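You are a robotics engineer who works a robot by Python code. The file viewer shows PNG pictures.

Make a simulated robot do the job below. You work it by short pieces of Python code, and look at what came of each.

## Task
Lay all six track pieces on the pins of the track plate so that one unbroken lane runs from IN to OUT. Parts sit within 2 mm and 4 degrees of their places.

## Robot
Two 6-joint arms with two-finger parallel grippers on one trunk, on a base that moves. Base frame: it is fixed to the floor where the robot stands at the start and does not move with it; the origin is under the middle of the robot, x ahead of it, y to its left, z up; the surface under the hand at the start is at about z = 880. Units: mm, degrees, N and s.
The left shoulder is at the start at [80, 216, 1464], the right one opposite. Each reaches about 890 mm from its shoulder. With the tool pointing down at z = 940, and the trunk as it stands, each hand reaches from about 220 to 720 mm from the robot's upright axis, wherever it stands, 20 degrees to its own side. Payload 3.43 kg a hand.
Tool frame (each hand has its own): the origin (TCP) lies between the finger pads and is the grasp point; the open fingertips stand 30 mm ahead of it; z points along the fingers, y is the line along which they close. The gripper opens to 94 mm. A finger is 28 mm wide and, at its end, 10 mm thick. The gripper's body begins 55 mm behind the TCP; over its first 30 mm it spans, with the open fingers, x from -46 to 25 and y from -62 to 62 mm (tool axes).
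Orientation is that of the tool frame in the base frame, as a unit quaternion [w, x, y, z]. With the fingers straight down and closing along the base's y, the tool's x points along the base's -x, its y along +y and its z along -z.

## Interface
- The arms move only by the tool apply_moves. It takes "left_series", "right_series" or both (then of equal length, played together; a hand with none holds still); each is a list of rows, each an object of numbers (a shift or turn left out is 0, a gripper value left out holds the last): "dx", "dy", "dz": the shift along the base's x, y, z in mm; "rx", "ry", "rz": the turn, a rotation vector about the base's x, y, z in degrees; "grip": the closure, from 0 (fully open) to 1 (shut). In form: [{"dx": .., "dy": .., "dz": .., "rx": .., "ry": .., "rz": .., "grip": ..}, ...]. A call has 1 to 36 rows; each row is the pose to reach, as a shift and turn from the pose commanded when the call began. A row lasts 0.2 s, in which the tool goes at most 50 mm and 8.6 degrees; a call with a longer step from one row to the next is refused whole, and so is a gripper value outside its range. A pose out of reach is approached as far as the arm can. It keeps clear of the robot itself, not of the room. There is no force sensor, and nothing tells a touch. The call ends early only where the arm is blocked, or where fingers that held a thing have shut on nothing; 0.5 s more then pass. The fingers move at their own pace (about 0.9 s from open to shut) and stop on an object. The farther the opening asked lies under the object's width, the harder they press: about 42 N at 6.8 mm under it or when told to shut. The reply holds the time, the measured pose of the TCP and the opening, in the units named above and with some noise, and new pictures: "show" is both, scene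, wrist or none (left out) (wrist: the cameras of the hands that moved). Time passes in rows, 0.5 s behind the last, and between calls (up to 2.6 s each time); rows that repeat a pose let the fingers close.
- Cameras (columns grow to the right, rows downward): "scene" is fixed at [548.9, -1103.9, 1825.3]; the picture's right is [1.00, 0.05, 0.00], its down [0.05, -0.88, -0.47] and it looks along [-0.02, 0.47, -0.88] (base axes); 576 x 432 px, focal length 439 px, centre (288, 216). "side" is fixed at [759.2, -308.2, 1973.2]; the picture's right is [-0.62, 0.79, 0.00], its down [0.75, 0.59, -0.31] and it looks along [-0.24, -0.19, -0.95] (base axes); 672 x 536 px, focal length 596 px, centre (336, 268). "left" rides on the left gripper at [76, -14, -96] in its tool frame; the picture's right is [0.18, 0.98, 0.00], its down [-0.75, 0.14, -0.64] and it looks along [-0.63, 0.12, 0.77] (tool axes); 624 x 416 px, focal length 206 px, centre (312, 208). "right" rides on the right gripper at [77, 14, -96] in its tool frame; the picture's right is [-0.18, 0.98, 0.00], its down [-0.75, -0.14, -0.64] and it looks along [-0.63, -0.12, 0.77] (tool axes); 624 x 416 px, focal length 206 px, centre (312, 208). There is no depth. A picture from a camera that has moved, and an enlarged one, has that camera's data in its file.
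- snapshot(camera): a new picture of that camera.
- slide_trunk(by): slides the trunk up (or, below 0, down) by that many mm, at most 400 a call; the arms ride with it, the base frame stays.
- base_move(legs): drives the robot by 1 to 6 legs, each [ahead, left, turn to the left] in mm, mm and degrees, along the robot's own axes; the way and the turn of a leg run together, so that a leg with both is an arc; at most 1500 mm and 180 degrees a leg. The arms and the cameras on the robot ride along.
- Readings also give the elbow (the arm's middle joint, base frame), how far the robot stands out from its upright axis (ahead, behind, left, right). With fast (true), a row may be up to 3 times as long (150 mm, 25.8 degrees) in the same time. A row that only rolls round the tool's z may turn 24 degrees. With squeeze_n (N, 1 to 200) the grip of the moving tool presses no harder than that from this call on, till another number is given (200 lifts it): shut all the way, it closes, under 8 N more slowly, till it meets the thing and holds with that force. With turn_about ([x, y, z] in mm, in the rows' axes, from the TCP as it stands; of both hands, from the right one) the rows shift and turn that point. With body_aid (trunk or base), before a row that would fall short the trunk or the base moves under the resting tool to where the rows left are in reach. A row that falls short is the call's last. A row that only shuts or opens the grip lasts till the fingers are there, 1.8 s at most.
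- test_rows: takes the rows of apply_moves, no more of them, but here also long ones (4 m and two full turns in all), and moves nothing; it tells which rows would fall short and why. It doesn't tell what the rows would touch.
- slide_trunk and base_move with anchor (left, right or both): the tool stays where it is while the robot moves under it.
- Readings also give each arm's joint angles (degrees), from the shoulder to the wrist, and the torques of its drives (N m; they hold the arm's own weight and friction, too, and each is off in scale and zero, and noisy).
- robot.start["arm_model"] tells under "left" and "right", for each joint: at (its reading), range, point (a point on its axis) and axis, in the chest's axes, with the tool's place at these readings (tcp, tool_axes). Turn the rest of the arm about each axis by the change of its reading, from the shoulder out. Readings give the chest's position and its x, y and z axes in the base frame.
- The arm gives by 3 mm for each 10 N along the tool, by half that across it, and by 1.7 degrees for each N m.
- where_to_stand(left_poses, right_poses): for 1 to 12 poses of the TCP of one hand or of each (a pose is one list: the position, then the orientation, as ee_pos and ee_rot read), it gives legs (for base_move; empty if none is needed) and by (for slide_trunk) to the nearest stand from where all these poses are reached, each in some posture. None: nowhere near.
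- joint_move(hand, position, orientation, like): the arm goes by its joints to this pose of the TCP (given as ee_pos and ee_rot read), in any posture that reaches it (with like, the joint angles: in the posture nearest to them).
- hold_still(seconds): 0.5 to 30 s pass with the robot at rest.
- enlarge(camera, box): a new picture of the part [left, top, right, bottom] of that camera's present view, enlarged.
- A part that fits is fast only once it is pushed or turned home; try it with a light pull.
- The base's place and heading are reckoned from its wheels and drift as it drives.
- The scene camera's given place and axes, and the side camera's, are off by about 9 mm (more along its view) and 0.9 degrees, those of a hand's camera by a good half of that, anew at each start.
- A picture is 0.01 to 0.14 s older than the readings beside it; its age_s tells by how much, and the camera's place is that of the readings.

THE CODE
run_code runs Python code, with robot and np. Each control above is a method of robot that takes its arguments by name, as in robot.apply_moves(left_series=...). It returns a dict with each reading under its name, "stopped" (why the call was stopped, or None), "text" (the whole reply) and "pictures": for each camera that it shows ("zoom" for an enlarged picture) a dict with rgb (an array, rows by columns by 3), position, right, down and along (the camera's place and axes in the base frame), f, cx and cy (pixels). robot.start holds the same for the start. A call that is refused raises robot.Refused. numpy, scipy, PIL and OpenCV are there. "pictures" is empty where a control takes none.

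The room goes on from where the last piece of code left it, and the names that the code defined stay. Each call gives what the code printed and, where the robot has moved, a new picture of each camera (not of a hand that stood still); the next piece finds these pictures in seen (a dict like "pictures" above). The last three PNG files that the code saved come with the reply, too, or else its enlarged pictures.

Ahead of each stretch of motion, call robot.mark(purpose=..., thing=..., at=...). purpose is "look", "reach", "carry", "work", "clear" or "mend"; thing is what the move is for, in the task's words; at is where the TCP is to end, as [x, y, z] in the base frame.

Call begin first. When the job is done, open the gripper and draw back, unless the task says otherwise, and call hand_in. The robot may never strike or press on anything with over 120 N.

Request:
begin()

```text
The code runs in /workdir/runs/start0.
time_s: 0.0
left_ee_pos: [530.9, -16.7, 999.8]
left_ee_rot: [0.001, -0.001, 1.0, 0.001]
left_gripper_width: 93.9
left_joint angles: [-27.1, 25.9, 0.0, 79.9, 0.0, -105.8, 27.2]
left_joint torques: [-0.68, 12.69, -0.53, 5.24, -0.1, -0.06, -0.06]
left_elbow: [250.0, 126.3, 1152.5]
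right_ee_pos: [394.3, -452.8, 1000.2]
right_ee_rot: [0.0, 0.001, 1.0, 0.0]
right_gripper_width: 94.2
right_joint angles: [37.1, 8.0, 0.0, 105.8, 0.0, -113.8, -37.0]
right_joint torques: [-0.23, 10.14, 0.58, 7.37, -0.14, -0.01, 0.01]
right_elbow: [153.3, -268.8, 1109.3]
trunk travel left (down, up): [-796.0, 44.0]
robot x, y, heading: [-2.4, 0.0, -0.1]
stands out: [583.0, 332.0, 310.0, 514.0]
chest position: [0.5, -0.8, 1464.1]
chest axes: [[1.0, 0.0, -0.0002], [0.0, 1.0, 0.0001], [0.0002, -0.0001, 1.0]]
at 0 s; pictures: scene, right, left, side
```

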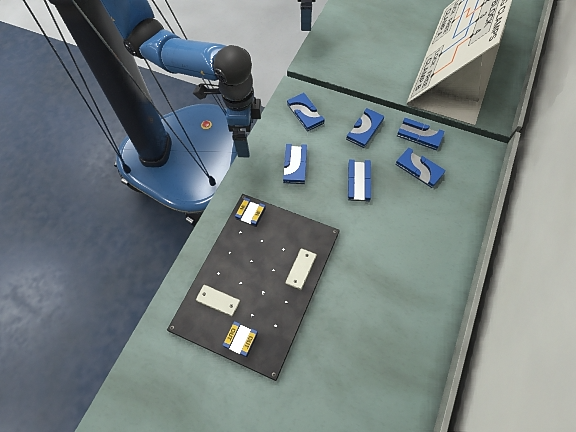

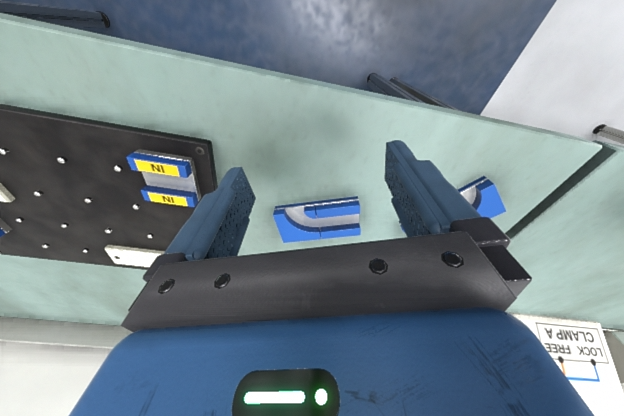

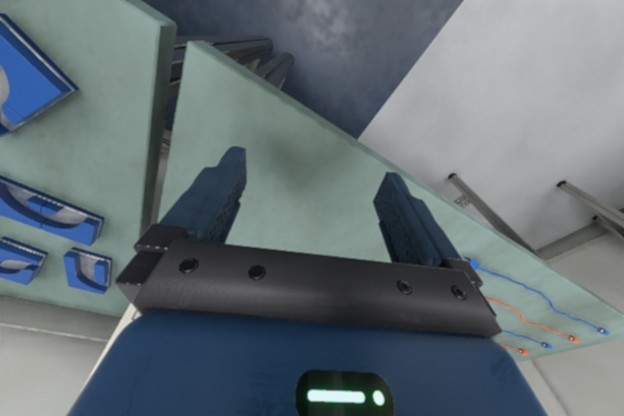

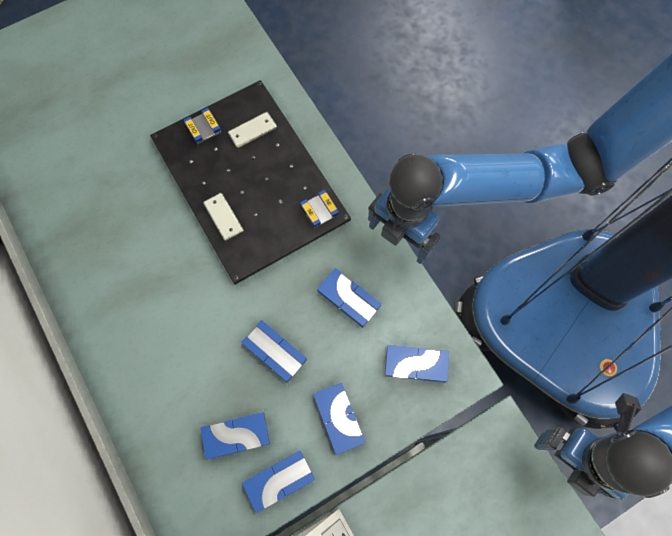

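```python
from PIL import Image
import cv2
print(robot.start.keys())
S=robot.start['pictures']
for k,v in S.items():
    print(k,{a:(b if a!='rgb' else b.shape) for a,b in v.items()})
print(robot.start['arm_model'])
z1=robot.enlarge(camera='side',box=[140,70,360,290])
print(z1['text'])
Z1=z1['pictures']['zoom']
print({a:(b if a!='rgb' else b.shape) for a,b in Z1.items()})
z2=robot.enlarge(camera='side',box=[190,255,460,525])
z3=robot.enlarge(camera='scene',box=[155,185,355,385])
```

```text
dict_keys(['stopped', 'text', 'time_s', 'left_ee_pos', 'left_ee_rot', 'left_gripper_width', 'left_joint angles', 'left_joint torques', 'left_elbow', 'right_ee_pos', 'right_ee_rot', 'right_gripper_width', 'right_joint angles', 'right_joint torques', 'right_elbow', 'trunk travel left (down, up)', 'robot x, y, heading', 'stands out', 'chest position', 'chest axes', 'pictures', 'arm_model'])
scene {'position': array([  548.9, -1103.9,  1825.3]), 'right': array([0.9986, 0.0527, 0.    ]), 'down': array([ 0.0466, -0.8837, -0.4658]), 'along': array([-0.0245,  0.4651, -0.8849]), 'f': 439.4, 'cx': 288.0, 'cy': 216.0, 'age_s': 0.025, 'rgb': (432, 576, 3)}
right {'position': array([ 316.9, -436.9, 1096.4]), 'right': array([0.1861, 0.9825, 0.001 ]), 'down': array([ 0.7524, -0.1431,  0.643 ]), 'along': array([ 0.632 , -0.119 , -0.7658]), 'f': 206.4, 'cx': 312.0, 'cy': 208.0, 'age_s': 0.052, 'rgb': (416, 624, 3)}
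left {'position': array([ 454.2,  -30.5, 1096.7]), 'right': array([-1.854e-01,  9.826e-01, -5.000e-04]), 'down': array([0.753 , 0.1425, 0.6424]), 'along': array([ 0.6313,  0.1187, -0.7664]), 'f': 206.4, 'cx': 312.0, 'cy': 208.0, 'age_s': 0.048, 'rgb': (416, 624, 3)}
side {'position': array([ 759.2, -308.2, 1973.2]), 'right': array([-0.6192,  0.7852,  0.    ]), 'down': array([ 0.7464,  0.5885, -0.3107]), 'along': array([-0.244 , -0.1924, -0.9505]), 'f': 596.5, 'cx': 336.0, 'cy': 268.0, 'age_s': 0.029, 'rgb': (536, 672, 3)}
{'left': {'at': [-27.14, 25.86, 0.0, 79.91, 0.0, -105.76, 27.17], 'range': [[-107.0, 107.0], [-66.0, 124.0], [0.0, 0.0], [2.0, 147.0], [-164.0, 164.0], [-115.0, 115.0], [-172.0, 172.0]], 'point': [[79.7, 215.8, 102.1], [79.7, 215.8, 0.2], [121.9, 194.1, -97.6], [250.1, 128.4, -309.8], [346.0, 79.2, -317.7], [531.0, -15.6, -259.0], [531.0, -15.6, -329.0]], 'axis': [[-0.0002, 0.0001, 1.0], [-0.4562, -0.8899, 0.0], [0.0, 0.0, 0.0], [-0.4562, -0.8899, 0.0], [-0.8564, 0.439, -0.2719], [-0.4562, -0.8899, 0.0], [-0.0003, 0.0002, 1.0]], 'slides': [False, False, False, False, False, False, False], 'tcp': [531.0, -15.6, -464.0], 'tool_axes': [[-1.0, -0.0004, -0.0003], [-0.0004, 1.0, -0.0002], [0.0003, -0.0002, -1.0]]}, 'right': {'at': [37.07, 8.01, 0.0, 105.81, 0.04, -113.79, -36.96], 'range': [[-107.0, 107.0], [-66.0, 124.0], [0.0, 0.0], [2.0, 147.0], [-164.0, 164.0], [-115.0, 115.0], [-172.0, 172.0]], 'point': [[79.7, -215.5, 102.1], [79.7, -215.5, 0.2], [91.8, -224.6, -107.4], [149.3, -268.1, -353.5], [235.4, -333.1, -346.3], [393.0, -452.2, -259.0], [393.1, -452.2, -329.0]], 'axis': [[0.0002, -0.0001, -1.0], [-0.6029, -0.7979, -0.0001], [0.0, 0.0, 0.0], [-0.6029, -0.7979, -0.0001], [0.7298, -0.5515, 0.4041], [-0.6026, -0.798, -0.0007], [0.0011, 0.0, -1.0]], 'slides':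 [False, False, False, False, False, False, False], 'tcp': [393.2, -452.2, -464.0], 'tool_axes': [[-1.0, 0.0017, -0.0011], [0.0017, 1.0, 0.0], [0.0011, 0.0, -1.0]]}}
2.44 times; it has an f, cx and cy of its own
{'position': array([ 759.2, -308.2, 1973.2]), 'right': array([-0.6192,  0.7852,  0.    ]), 'down': array([ 0.7464,  0.5885, -0.3107]), 'along': array([-0.244 , -0.1924, -0.9505]), 'f': 1453.4, 'cx': 545.5, 'cy': 482.4, 'age_s': 0.029, 'rgb': (536, 672, 3)}
at 0 s; pictures: 002_zoom.png, 003_zoom.png, 004_zoom.png
```

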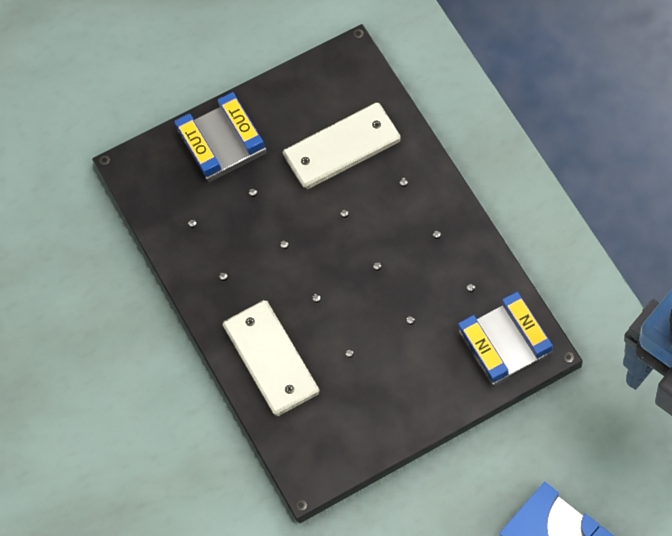

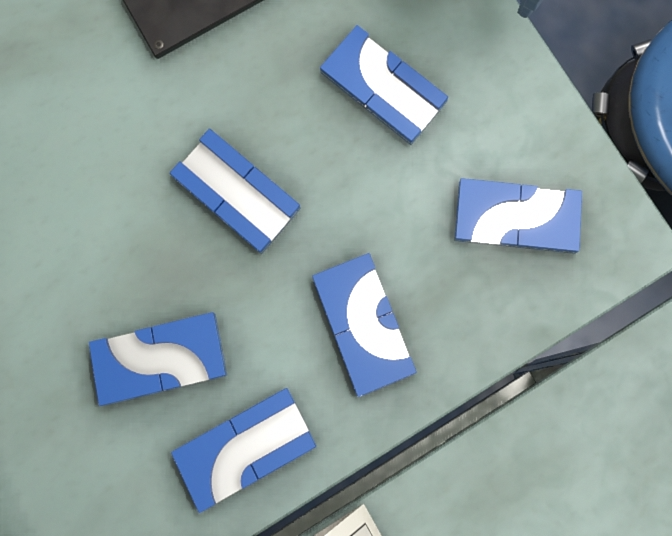

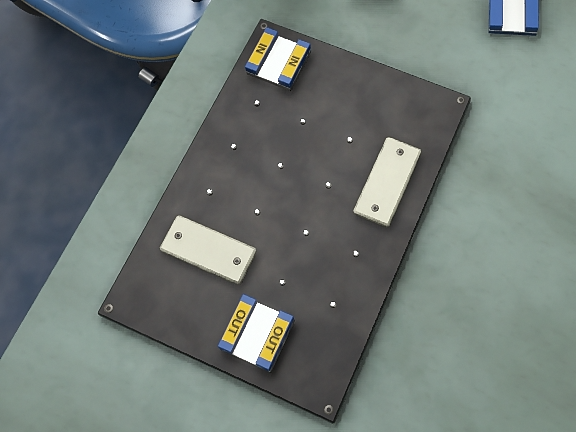

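```python
Z2=z2['pictures']['zoom'];Z3=z3['pictures']['zoom']
def ray(P,u,v):
    d=P['along']+P['right']*(u-P['cx'])/P['f']+P['down']*(v-P['cy'])/P['f']
    return np.array(P['position'],float),d/np.linalg.norm(d)
def onz(P,u,v,z):
    o,d=ray(P,u,v); return o+d*(z-o[2])/d[2]
def proj(P,X):
    X=np.asarray(X,float)-P['position']
    w=X@P['along']
    return np.stack([P['cx']+P['f']*(X@P['right'])/w,P['cy']+P['f']*(X@P['down'])/w],-1)
def tri(obs):
    A=np.zeros((3,3));b=np.zeros(3)
    for P,u,v in obs:
        o,d=ray(P,u,v);M=np.eye(3)-np.outer(d,d);A+=M;b+=M@o
    X=np.linalg.solve(A,b)
    return X,[np.linalg.norm(np.cross(X-ray(P,u,v)[0],ray(P,u,v)[1])) for P,u,v in obs]
def zoom(cam,box):
    return robot.enlarge(camera=cam,box=box)['pictures']['zoom']
np.set_printoptions(precision=2,suppress=True,linewidth=160)
side_p=[(471,287),(410,320),(349,353),(437,234),(377,266),(316,297),(404,182),(344,213),(284,244),(223,276),(253,192),(192,223)]
scene_p=[(257,102),(303,121),(349,139),(233,146),(280,165),(328,184),(209,191),(257,211),(306,232),(356,253),(282,282),(333,304)]
for a,b in zip(side_p,scene_p):
    print(tri([(Z1,*a),(Z3,*b)]), onz(Z1,*a,895), onz(Z3,*b,895))
R1=zoom('right',[0,110,240,280])
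R2=zoom('right',[255,175,385,260])
L1=zoom('left',[0,160,150,300])
```

```text
(array([ 407.49, -671.41,  919.06]), [np.float64(10.643997820992153), np.float64(10.643997820992139)]) [ 388.29 -678.11  895.  ] [ 414.41 -663.71  895.  ]
(array([ 458.73, -691.3 ,  919.07]), [np.float64(9.862481729530659), np.float64(9.862481729530655)]) [ 441.7  -698.33  895.  ] [ 466.14 -683.66  895.  ]
(array([ 509.2 , -710.3 ,  920.37]), [np.float64(8.74544872376655), np.float64(8.745448723766751)]) [ 494.29 -718.24  895.  ] [ 516.75 -702.05  895.  ]
(array([ 387.77, -722.83,  918.46]), [np.float64(10.6195056733007), np.float64(10.61950567330079)]) [ 368.31 -730.63  895.  ] [ 394.3 -716.6  895. ]
(array([ 439.13, -742.1 ,  919.63]), [np.float64(9.945428218392856), np.float64(9.94542821839274)]) [ 421.34 -750.64  895.  ] [ 446.08 -735.51  895.  ]
(array([ 490.21, -761.48,  922.63]), [np.float64(9.513587978115003), np.float64(9.51358797811509)]) [ 473.41 -771.57  895.  ] [ 497.87 -753.98  895.  ]
(array([ 368.96, -773.57,  919.82]), [np.float64(11.062892795760094), np.float64(11.062892795760124)]) [ 348.02 -783.24  895.  ] [ 375.25 -768.16  895.  ]
(array([ 420.52, -792.99,  921.55]), [np.float64(10.356700834595468), np.float64(10.35670083459554)]) [ 401.17 -803.7   895.  ] [ 427.15 -787.15  895.  ]
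(array([ 471.4 , -812.5 ,  922.48]), [np.float64(10.087824822683835), np.float64(10.087824822683919)]) [ 453.52 -823.85  895.  ] [ 479.1  -806.74  895.  ]
(array([ 522.33, -831.62,  923.48]), [np.float64(9.51608402757236), np.float64(9.516084027572143)]) [ 506.3  -843.75  895.  ] [ 530.95 -825.86  895.  ]
(array([ 452.04, -863.34,  922.64]), [np.float64(10.33510413902472), np.float64(10.33510413902475)]) [ 433.32 -876.18  895.  ] [ 459.41 -859.07  895.  ]
(array([ 503.14, -882.5 ,  924.34]), [np.float64(9.626500349973538), np.float64(9.626500349973451)]) [ 486.22 -896.56  895.  ] [ 511.24 -878.11  895.  ]
at 0 s; pictures: 005_zoom.png, 006_zoom.png, 007_zoom.png
```

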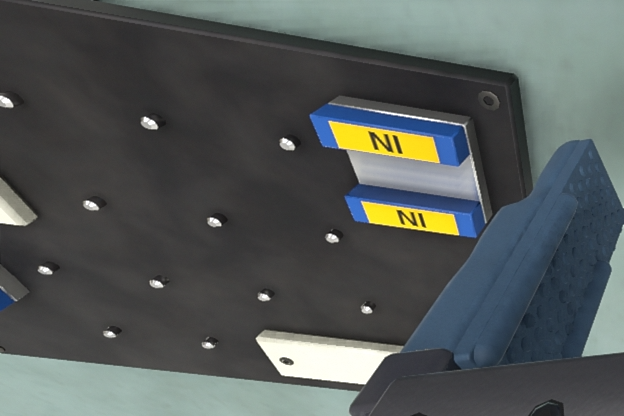

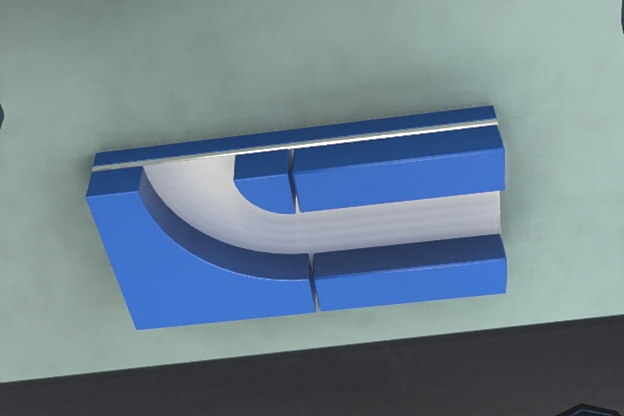

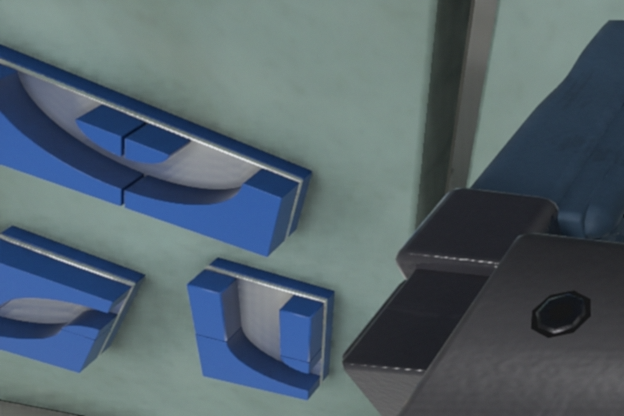

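```python
import time
def mosaic(cam,box,s=6):
    base=S[cam]; H,W=base['rgb'].shape[:2]
    tw,th=W/s,H/s
    l,t,r,b=box
    out=np.zeros((int((b-t)*s),int((r-l)*s),3),np.uint8)
    f=base['f']*s; cx=(base['cx']-l)*s; cy=(base['cy']-t)*s
    ps=[]
    xs=np.arange(l,r,int(tw)-2); ys=np.arange(t,b,int(th)-2)
    for y in ys:
        for x in xs:
            x0=min(x,W-int(tw)); y0=min(y,H-int(th))
            P=zoom(cam,[int(x0),int(y0),int(x0)+int(tw),int(y0)+int(th)])
            k=f/P['f']
            # continuous coords (pixel centre = index+0.5)
            M=np.array([[k,0,cx-k*P['cx']+0.5*k-0.5],[0,k,cy-k*P['cy']+0.5*k-0.5]])
            w=cv2.warpAffine(P['rgb'],M,(out.shape[1],out.shape[0]),flags=cv2.INTER_LINEAR,borderMode=cv2.BORDER_REPLICATE)
            m=cv2.warpAffine(np.ones(P['rgb'].shape[:2],np.uint8),M,(out.shape[1],out.shape[0]),flags=cv2.INTER_NEAREST)
            out[m>0]=w[m>0]; ps.append(P)
    Q={k:np.mean([p[k] for p in ps],0) for k in('position','right','down','along')}
    Q.update(f=f,cx=cx,cy=cy,rgb=out,cam=cam)
    print(cam,len(ps),'tiles; pos spread',np.std([p['position'] for p in ps],0),ps[0]['f'],ps[0]['cx'],ps[0]['cy'])
    return Q
def save(img,name,maxw=1400):
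    im=Image.fromarray(img)
    if im.width>maxw: im=im.resize((maxw,int(im.height*maxw/im.width)),Image.LANCZOS)
    im.save(name)
t=time.time()
M_side=mosaic('side',[140,70,460,525])
M_scene=mosaic('scene',[155,85,455,390])
M_r0=mosaic('right',[0,100,530,290])
M_l0=mosaic('left',[0,0,420,300])
print(time.time()-t)
save(M_side['rgb'][:1320,:1320],'a.png');save(M_scene['rgb'][600:,:1200],'b.png');save(M_r0['rgb'][:,:1400],'c.png')
```

```text
side 18 tiles; pos spread [0. 0. 0.] 3579.3 1176.0 1189.0
scene 20 tiles; pos spread [0. 0. 0.] 2636.6 798.0 786.0
right 18 tiles; pos spread [0. 0. 0.] 1238.4 1872.0 649.0
left 25 tiles; pos spread [0. 0. 0.] 1238.4 1872.0 1248.0
51.697933197021484
at 0 s; pictures: a.png, b.png, c.png
```

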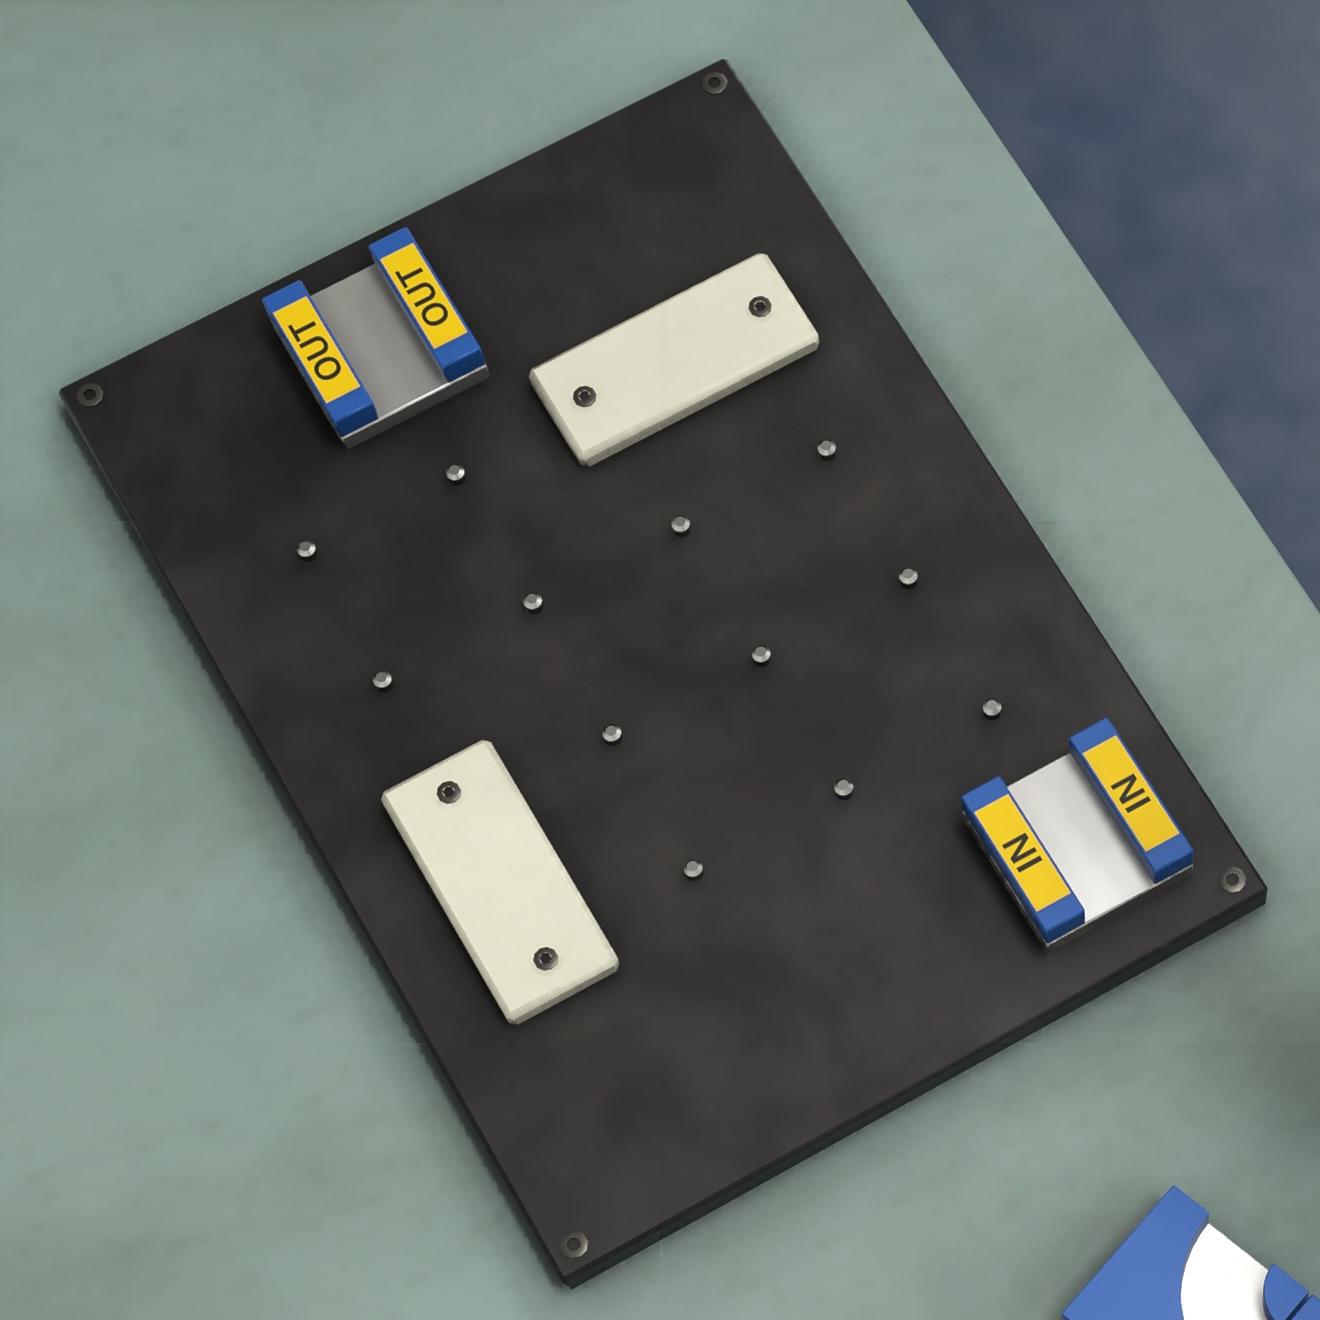

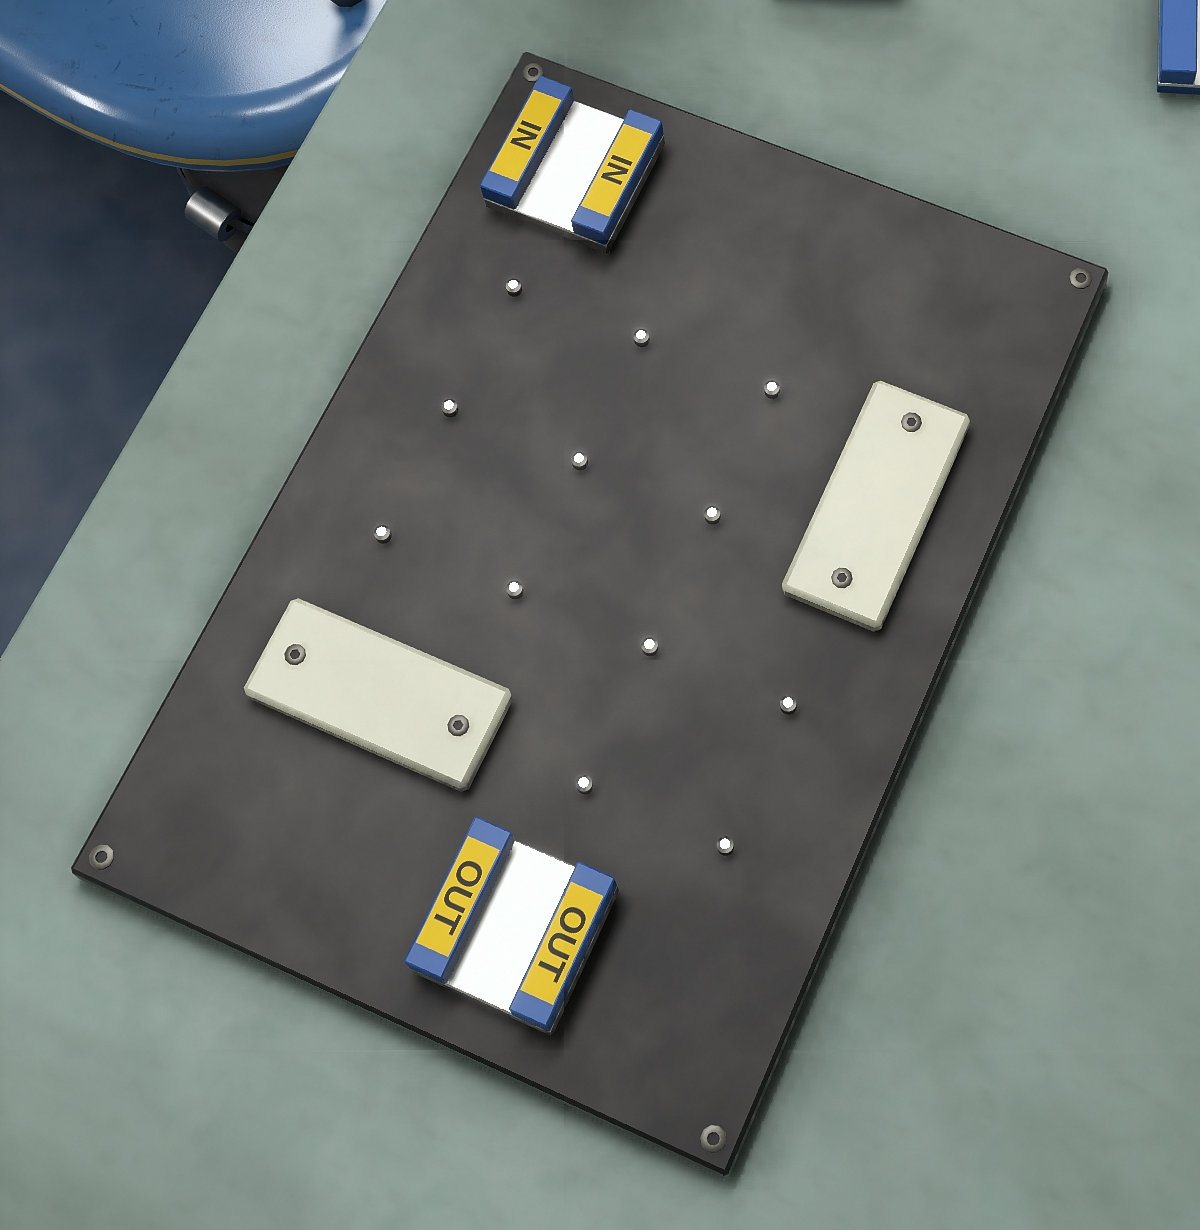

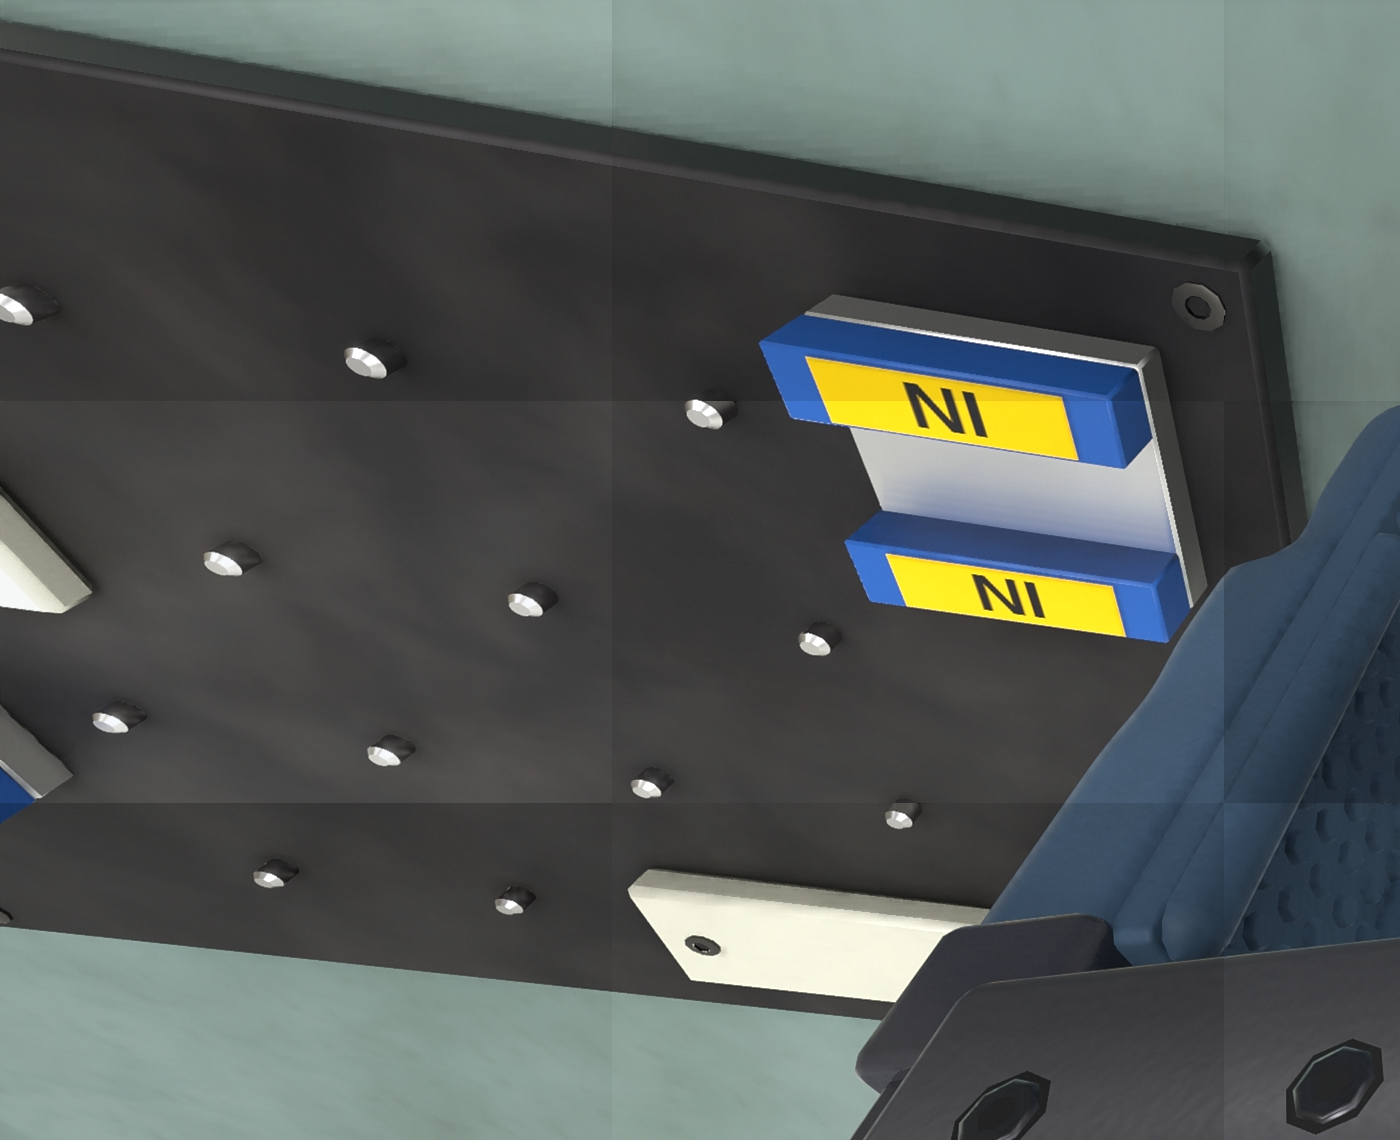

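```python
print(M_side['rgb'].shape,M_scene['rgb'].shape,M_r0['rgb'].shape,M_l0['rgb'].shape)
save(M_side['rgb'][1150:2700,330:1880],'a.png',2000);save(M_scene['rgb'][0:750,700:1800],'b.png');save(M_r0['rgb'][200:1000,1300:3100],'c.png',2000)
```

```text
(2730, 1920, 3) (1830, 1800, 3) (1140, 3180, 3) (1800, 2520, 3)
at 0 s; pictures: a.png, b.png, c.png
```

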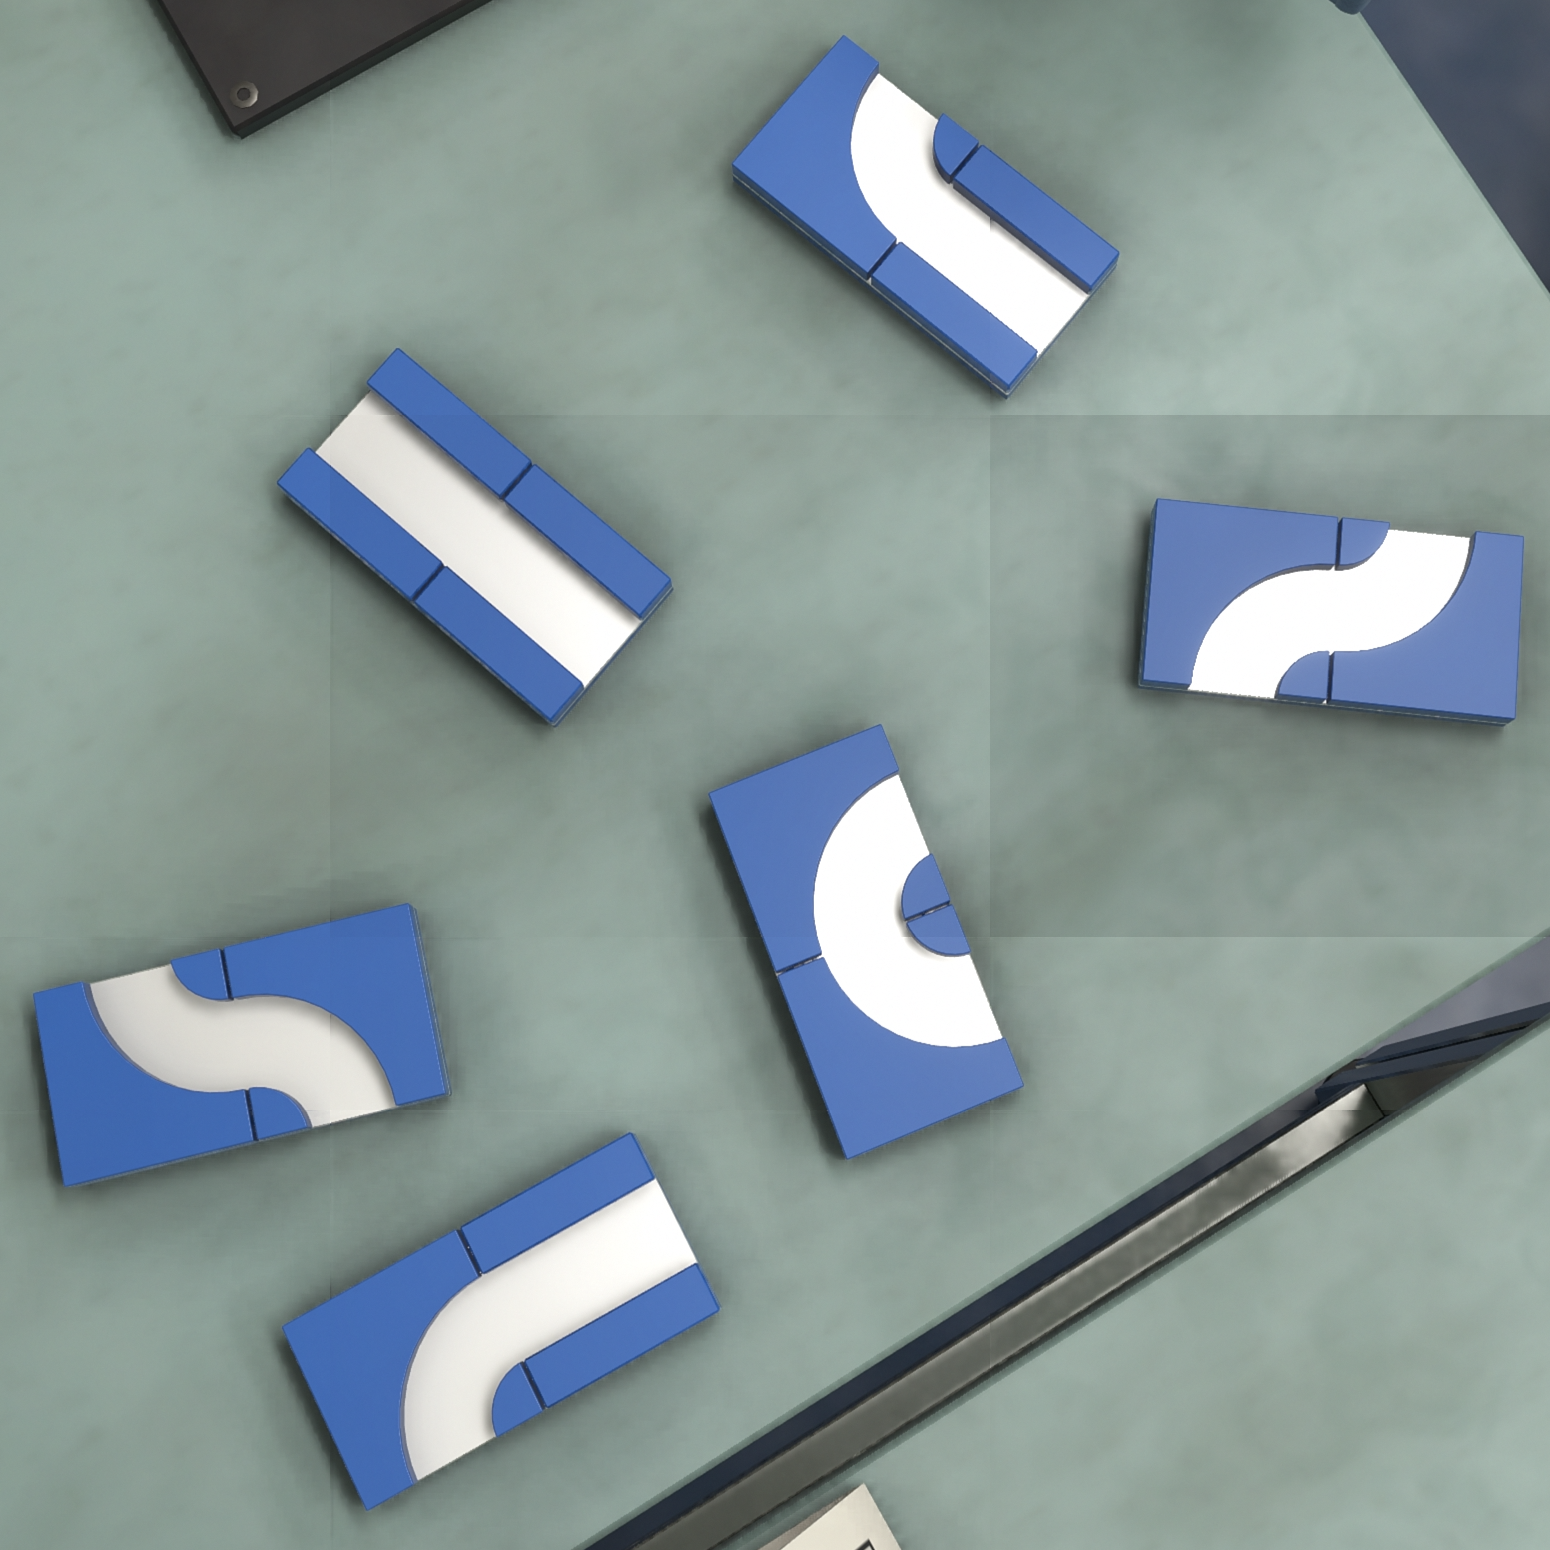

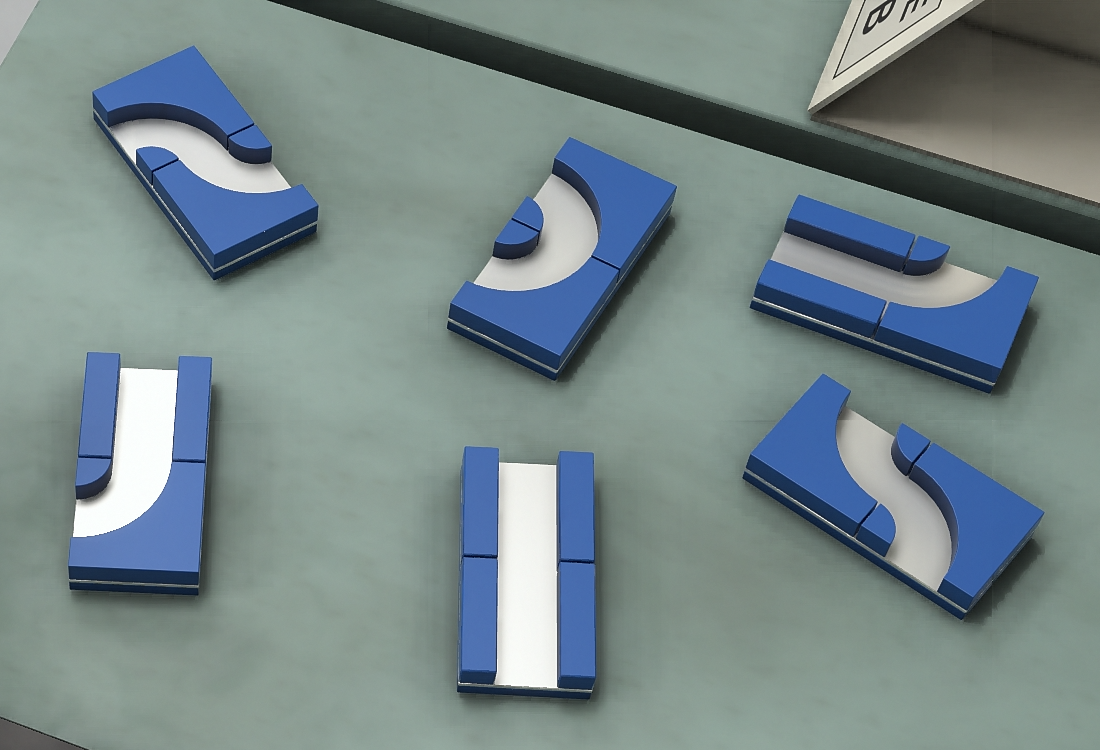

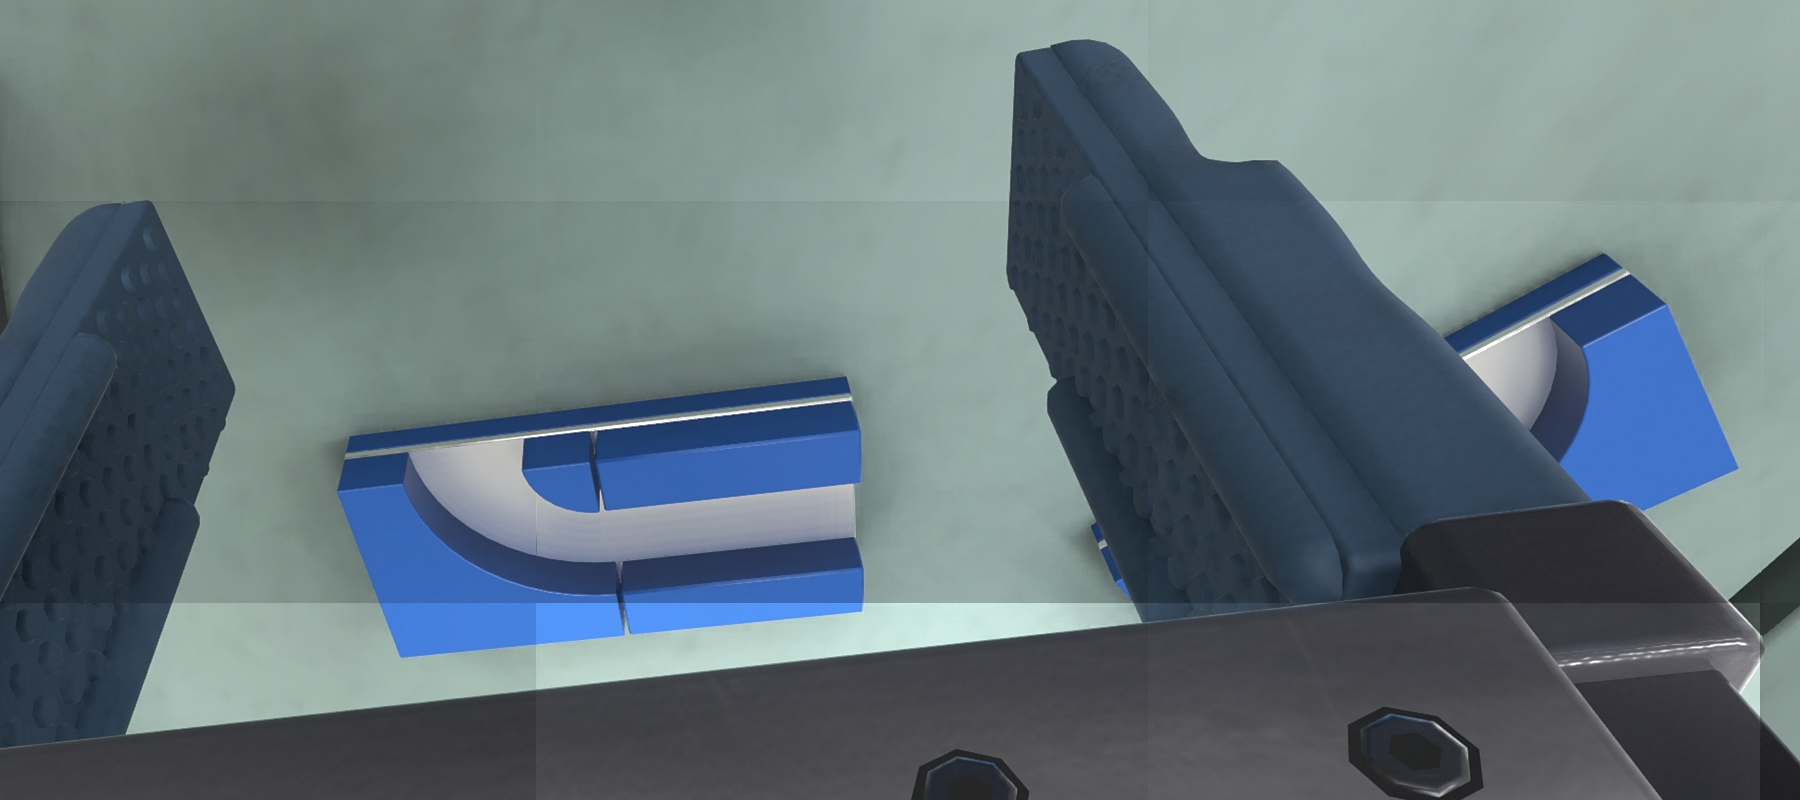

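```python
from scipy.optimize import least_squares
from scipy.spatial.transform import Rotation as Rot
# top corners, counter-clockwise seen from above: (+u,-v),(+u,+v),(-u,+v),(-u,-v)
sd={'SR':[(843,36),(733,164),(1009,388),(1119,253)],
    'SS':[(398,348),(278,482),(551,722),(671,581)],
    'RL':[(1157,499),(1143,680),(1515,719),(1524,536)],
    'U':[(881,724),(709,794),(847,1159),(1023,1085)],
    'LR':[(33,993),(65,1187),(447,1093),(410,904)],
    'SL':[(283,1328),(367,1510),(719,1308),(632,1132)]}
sc={'SR':[(69,566),(199,572),(212,358),(88,352)],
    'SS':[(459,671),(595,677),(594,453),(465,447)],
    'RL':[(214,256),(318,206),(194,46),(93,92)],
    'U':[(450,304),(558,356),(677,186),(570,137)],
    'LR':[(970,598),(1044,512),(824,374),(749,455)],
    'SL':[(999,369),(1039,277),(799,195),(758,282)]}
pins_ij=[(0,0),(1,0),(2,0),(0,1),(1,1),(2,1),(0,2),(1,2),(2,2),(3,2),(2,3),(3,3)]
pin_side=[(992,707),(844,787),(693,868),(908.5,576),(761.5,654),(612,733),(827,447),(680.5,523),(533,600.5),(382.5,679),(455.5,472),(306.5,548.5)]
pin_scene=[(513.5,285),(641,335.5),(772,386.5),(449,405.5),(579,458.5),(712,512.5),(381.5,532),(514,587.5),(649.5,645),(788,703),(583.5,782.5),(725.5,844)]
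pin_r0=[(702,418),(813,646),(898,821),(362,366),(523,606),(645,789),(8,312),(219,564),(382,756),(509,906),(107,724),(268,879)]
for k in sd:
    print(k,[onz(M_side,u+330,v+1150,900)[:2] for u,v in sd[k]])
    print(k,[onz(M_scene,u+700,v,900)[:2] for u,v in sc[k]])
save(M_l0['rgb'][:,:900],'a.png',2000)
```

```text
SR [array([ 483.77, -526.59]), array([ 537.99, -527.51]), array([ 541.24, -416.61]), array([ 486.36, -415.78])]
SR [array([ 505.84, -515.2 ]), array([ 559.79, -515.3 ]), array([ 561.61, -405.49]), array([ 507.73, -405.11])]
SS [array([ 647.38, -571.41]), array([ 701.54, -572.97]), array([ 705.73, -461.92]), array([ 651.11, -460.42])]
SS [array([ 666.84, -557.16]), array([ 721.88, -557.07]), array([ 725.3 , -446.79]), array([ 670.61, -446.59])]
RL [array([ 540.7, -360.6]), array([ 586.96, -331.32]), array([ 527.77, -237.67]), array([ 481.17, -266.91])]
RL [array([ 560.68, -349.55]), array([ 606.35, -318.76]), array([ 547.41, -226.57]), array([ 501.97, -257.09])]
U [array([ 645.52, -384.62]), array([ 693.05, -411.86]), array([ 748.56, -316.24]), array([ 701.21, -289.04])]
U [array([ 664.96, -370.71]), array([ 711.48, -396.51]), array([ 767.73, -298.71]), array([ 720.46, -272.5 ])]
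LR [array([ 858.71, -530.16]), array([ 892.8 , -486.83]), array([ 805.6 , -417.84]), array([ 771.79, -460.61])]
LR [array([ 877.51, -511.2 ]), array([ 912.8 , -466.91]), array([ 826.01, -400.09]), array([ 791.  , -444.36])]
SL [array([ 882.87, -413.05]), array([ 904.37, -363.38]), array([ 802.53, -319.77]), array([ 780.94, -369.24])]
SL [array([ 901.81, -393.42]), array([ 924.77, -342.07]), array([ 822.26, -301.03]), array([ 800.71, -351.4 ])]
at 0 s; pictures: a.png
```

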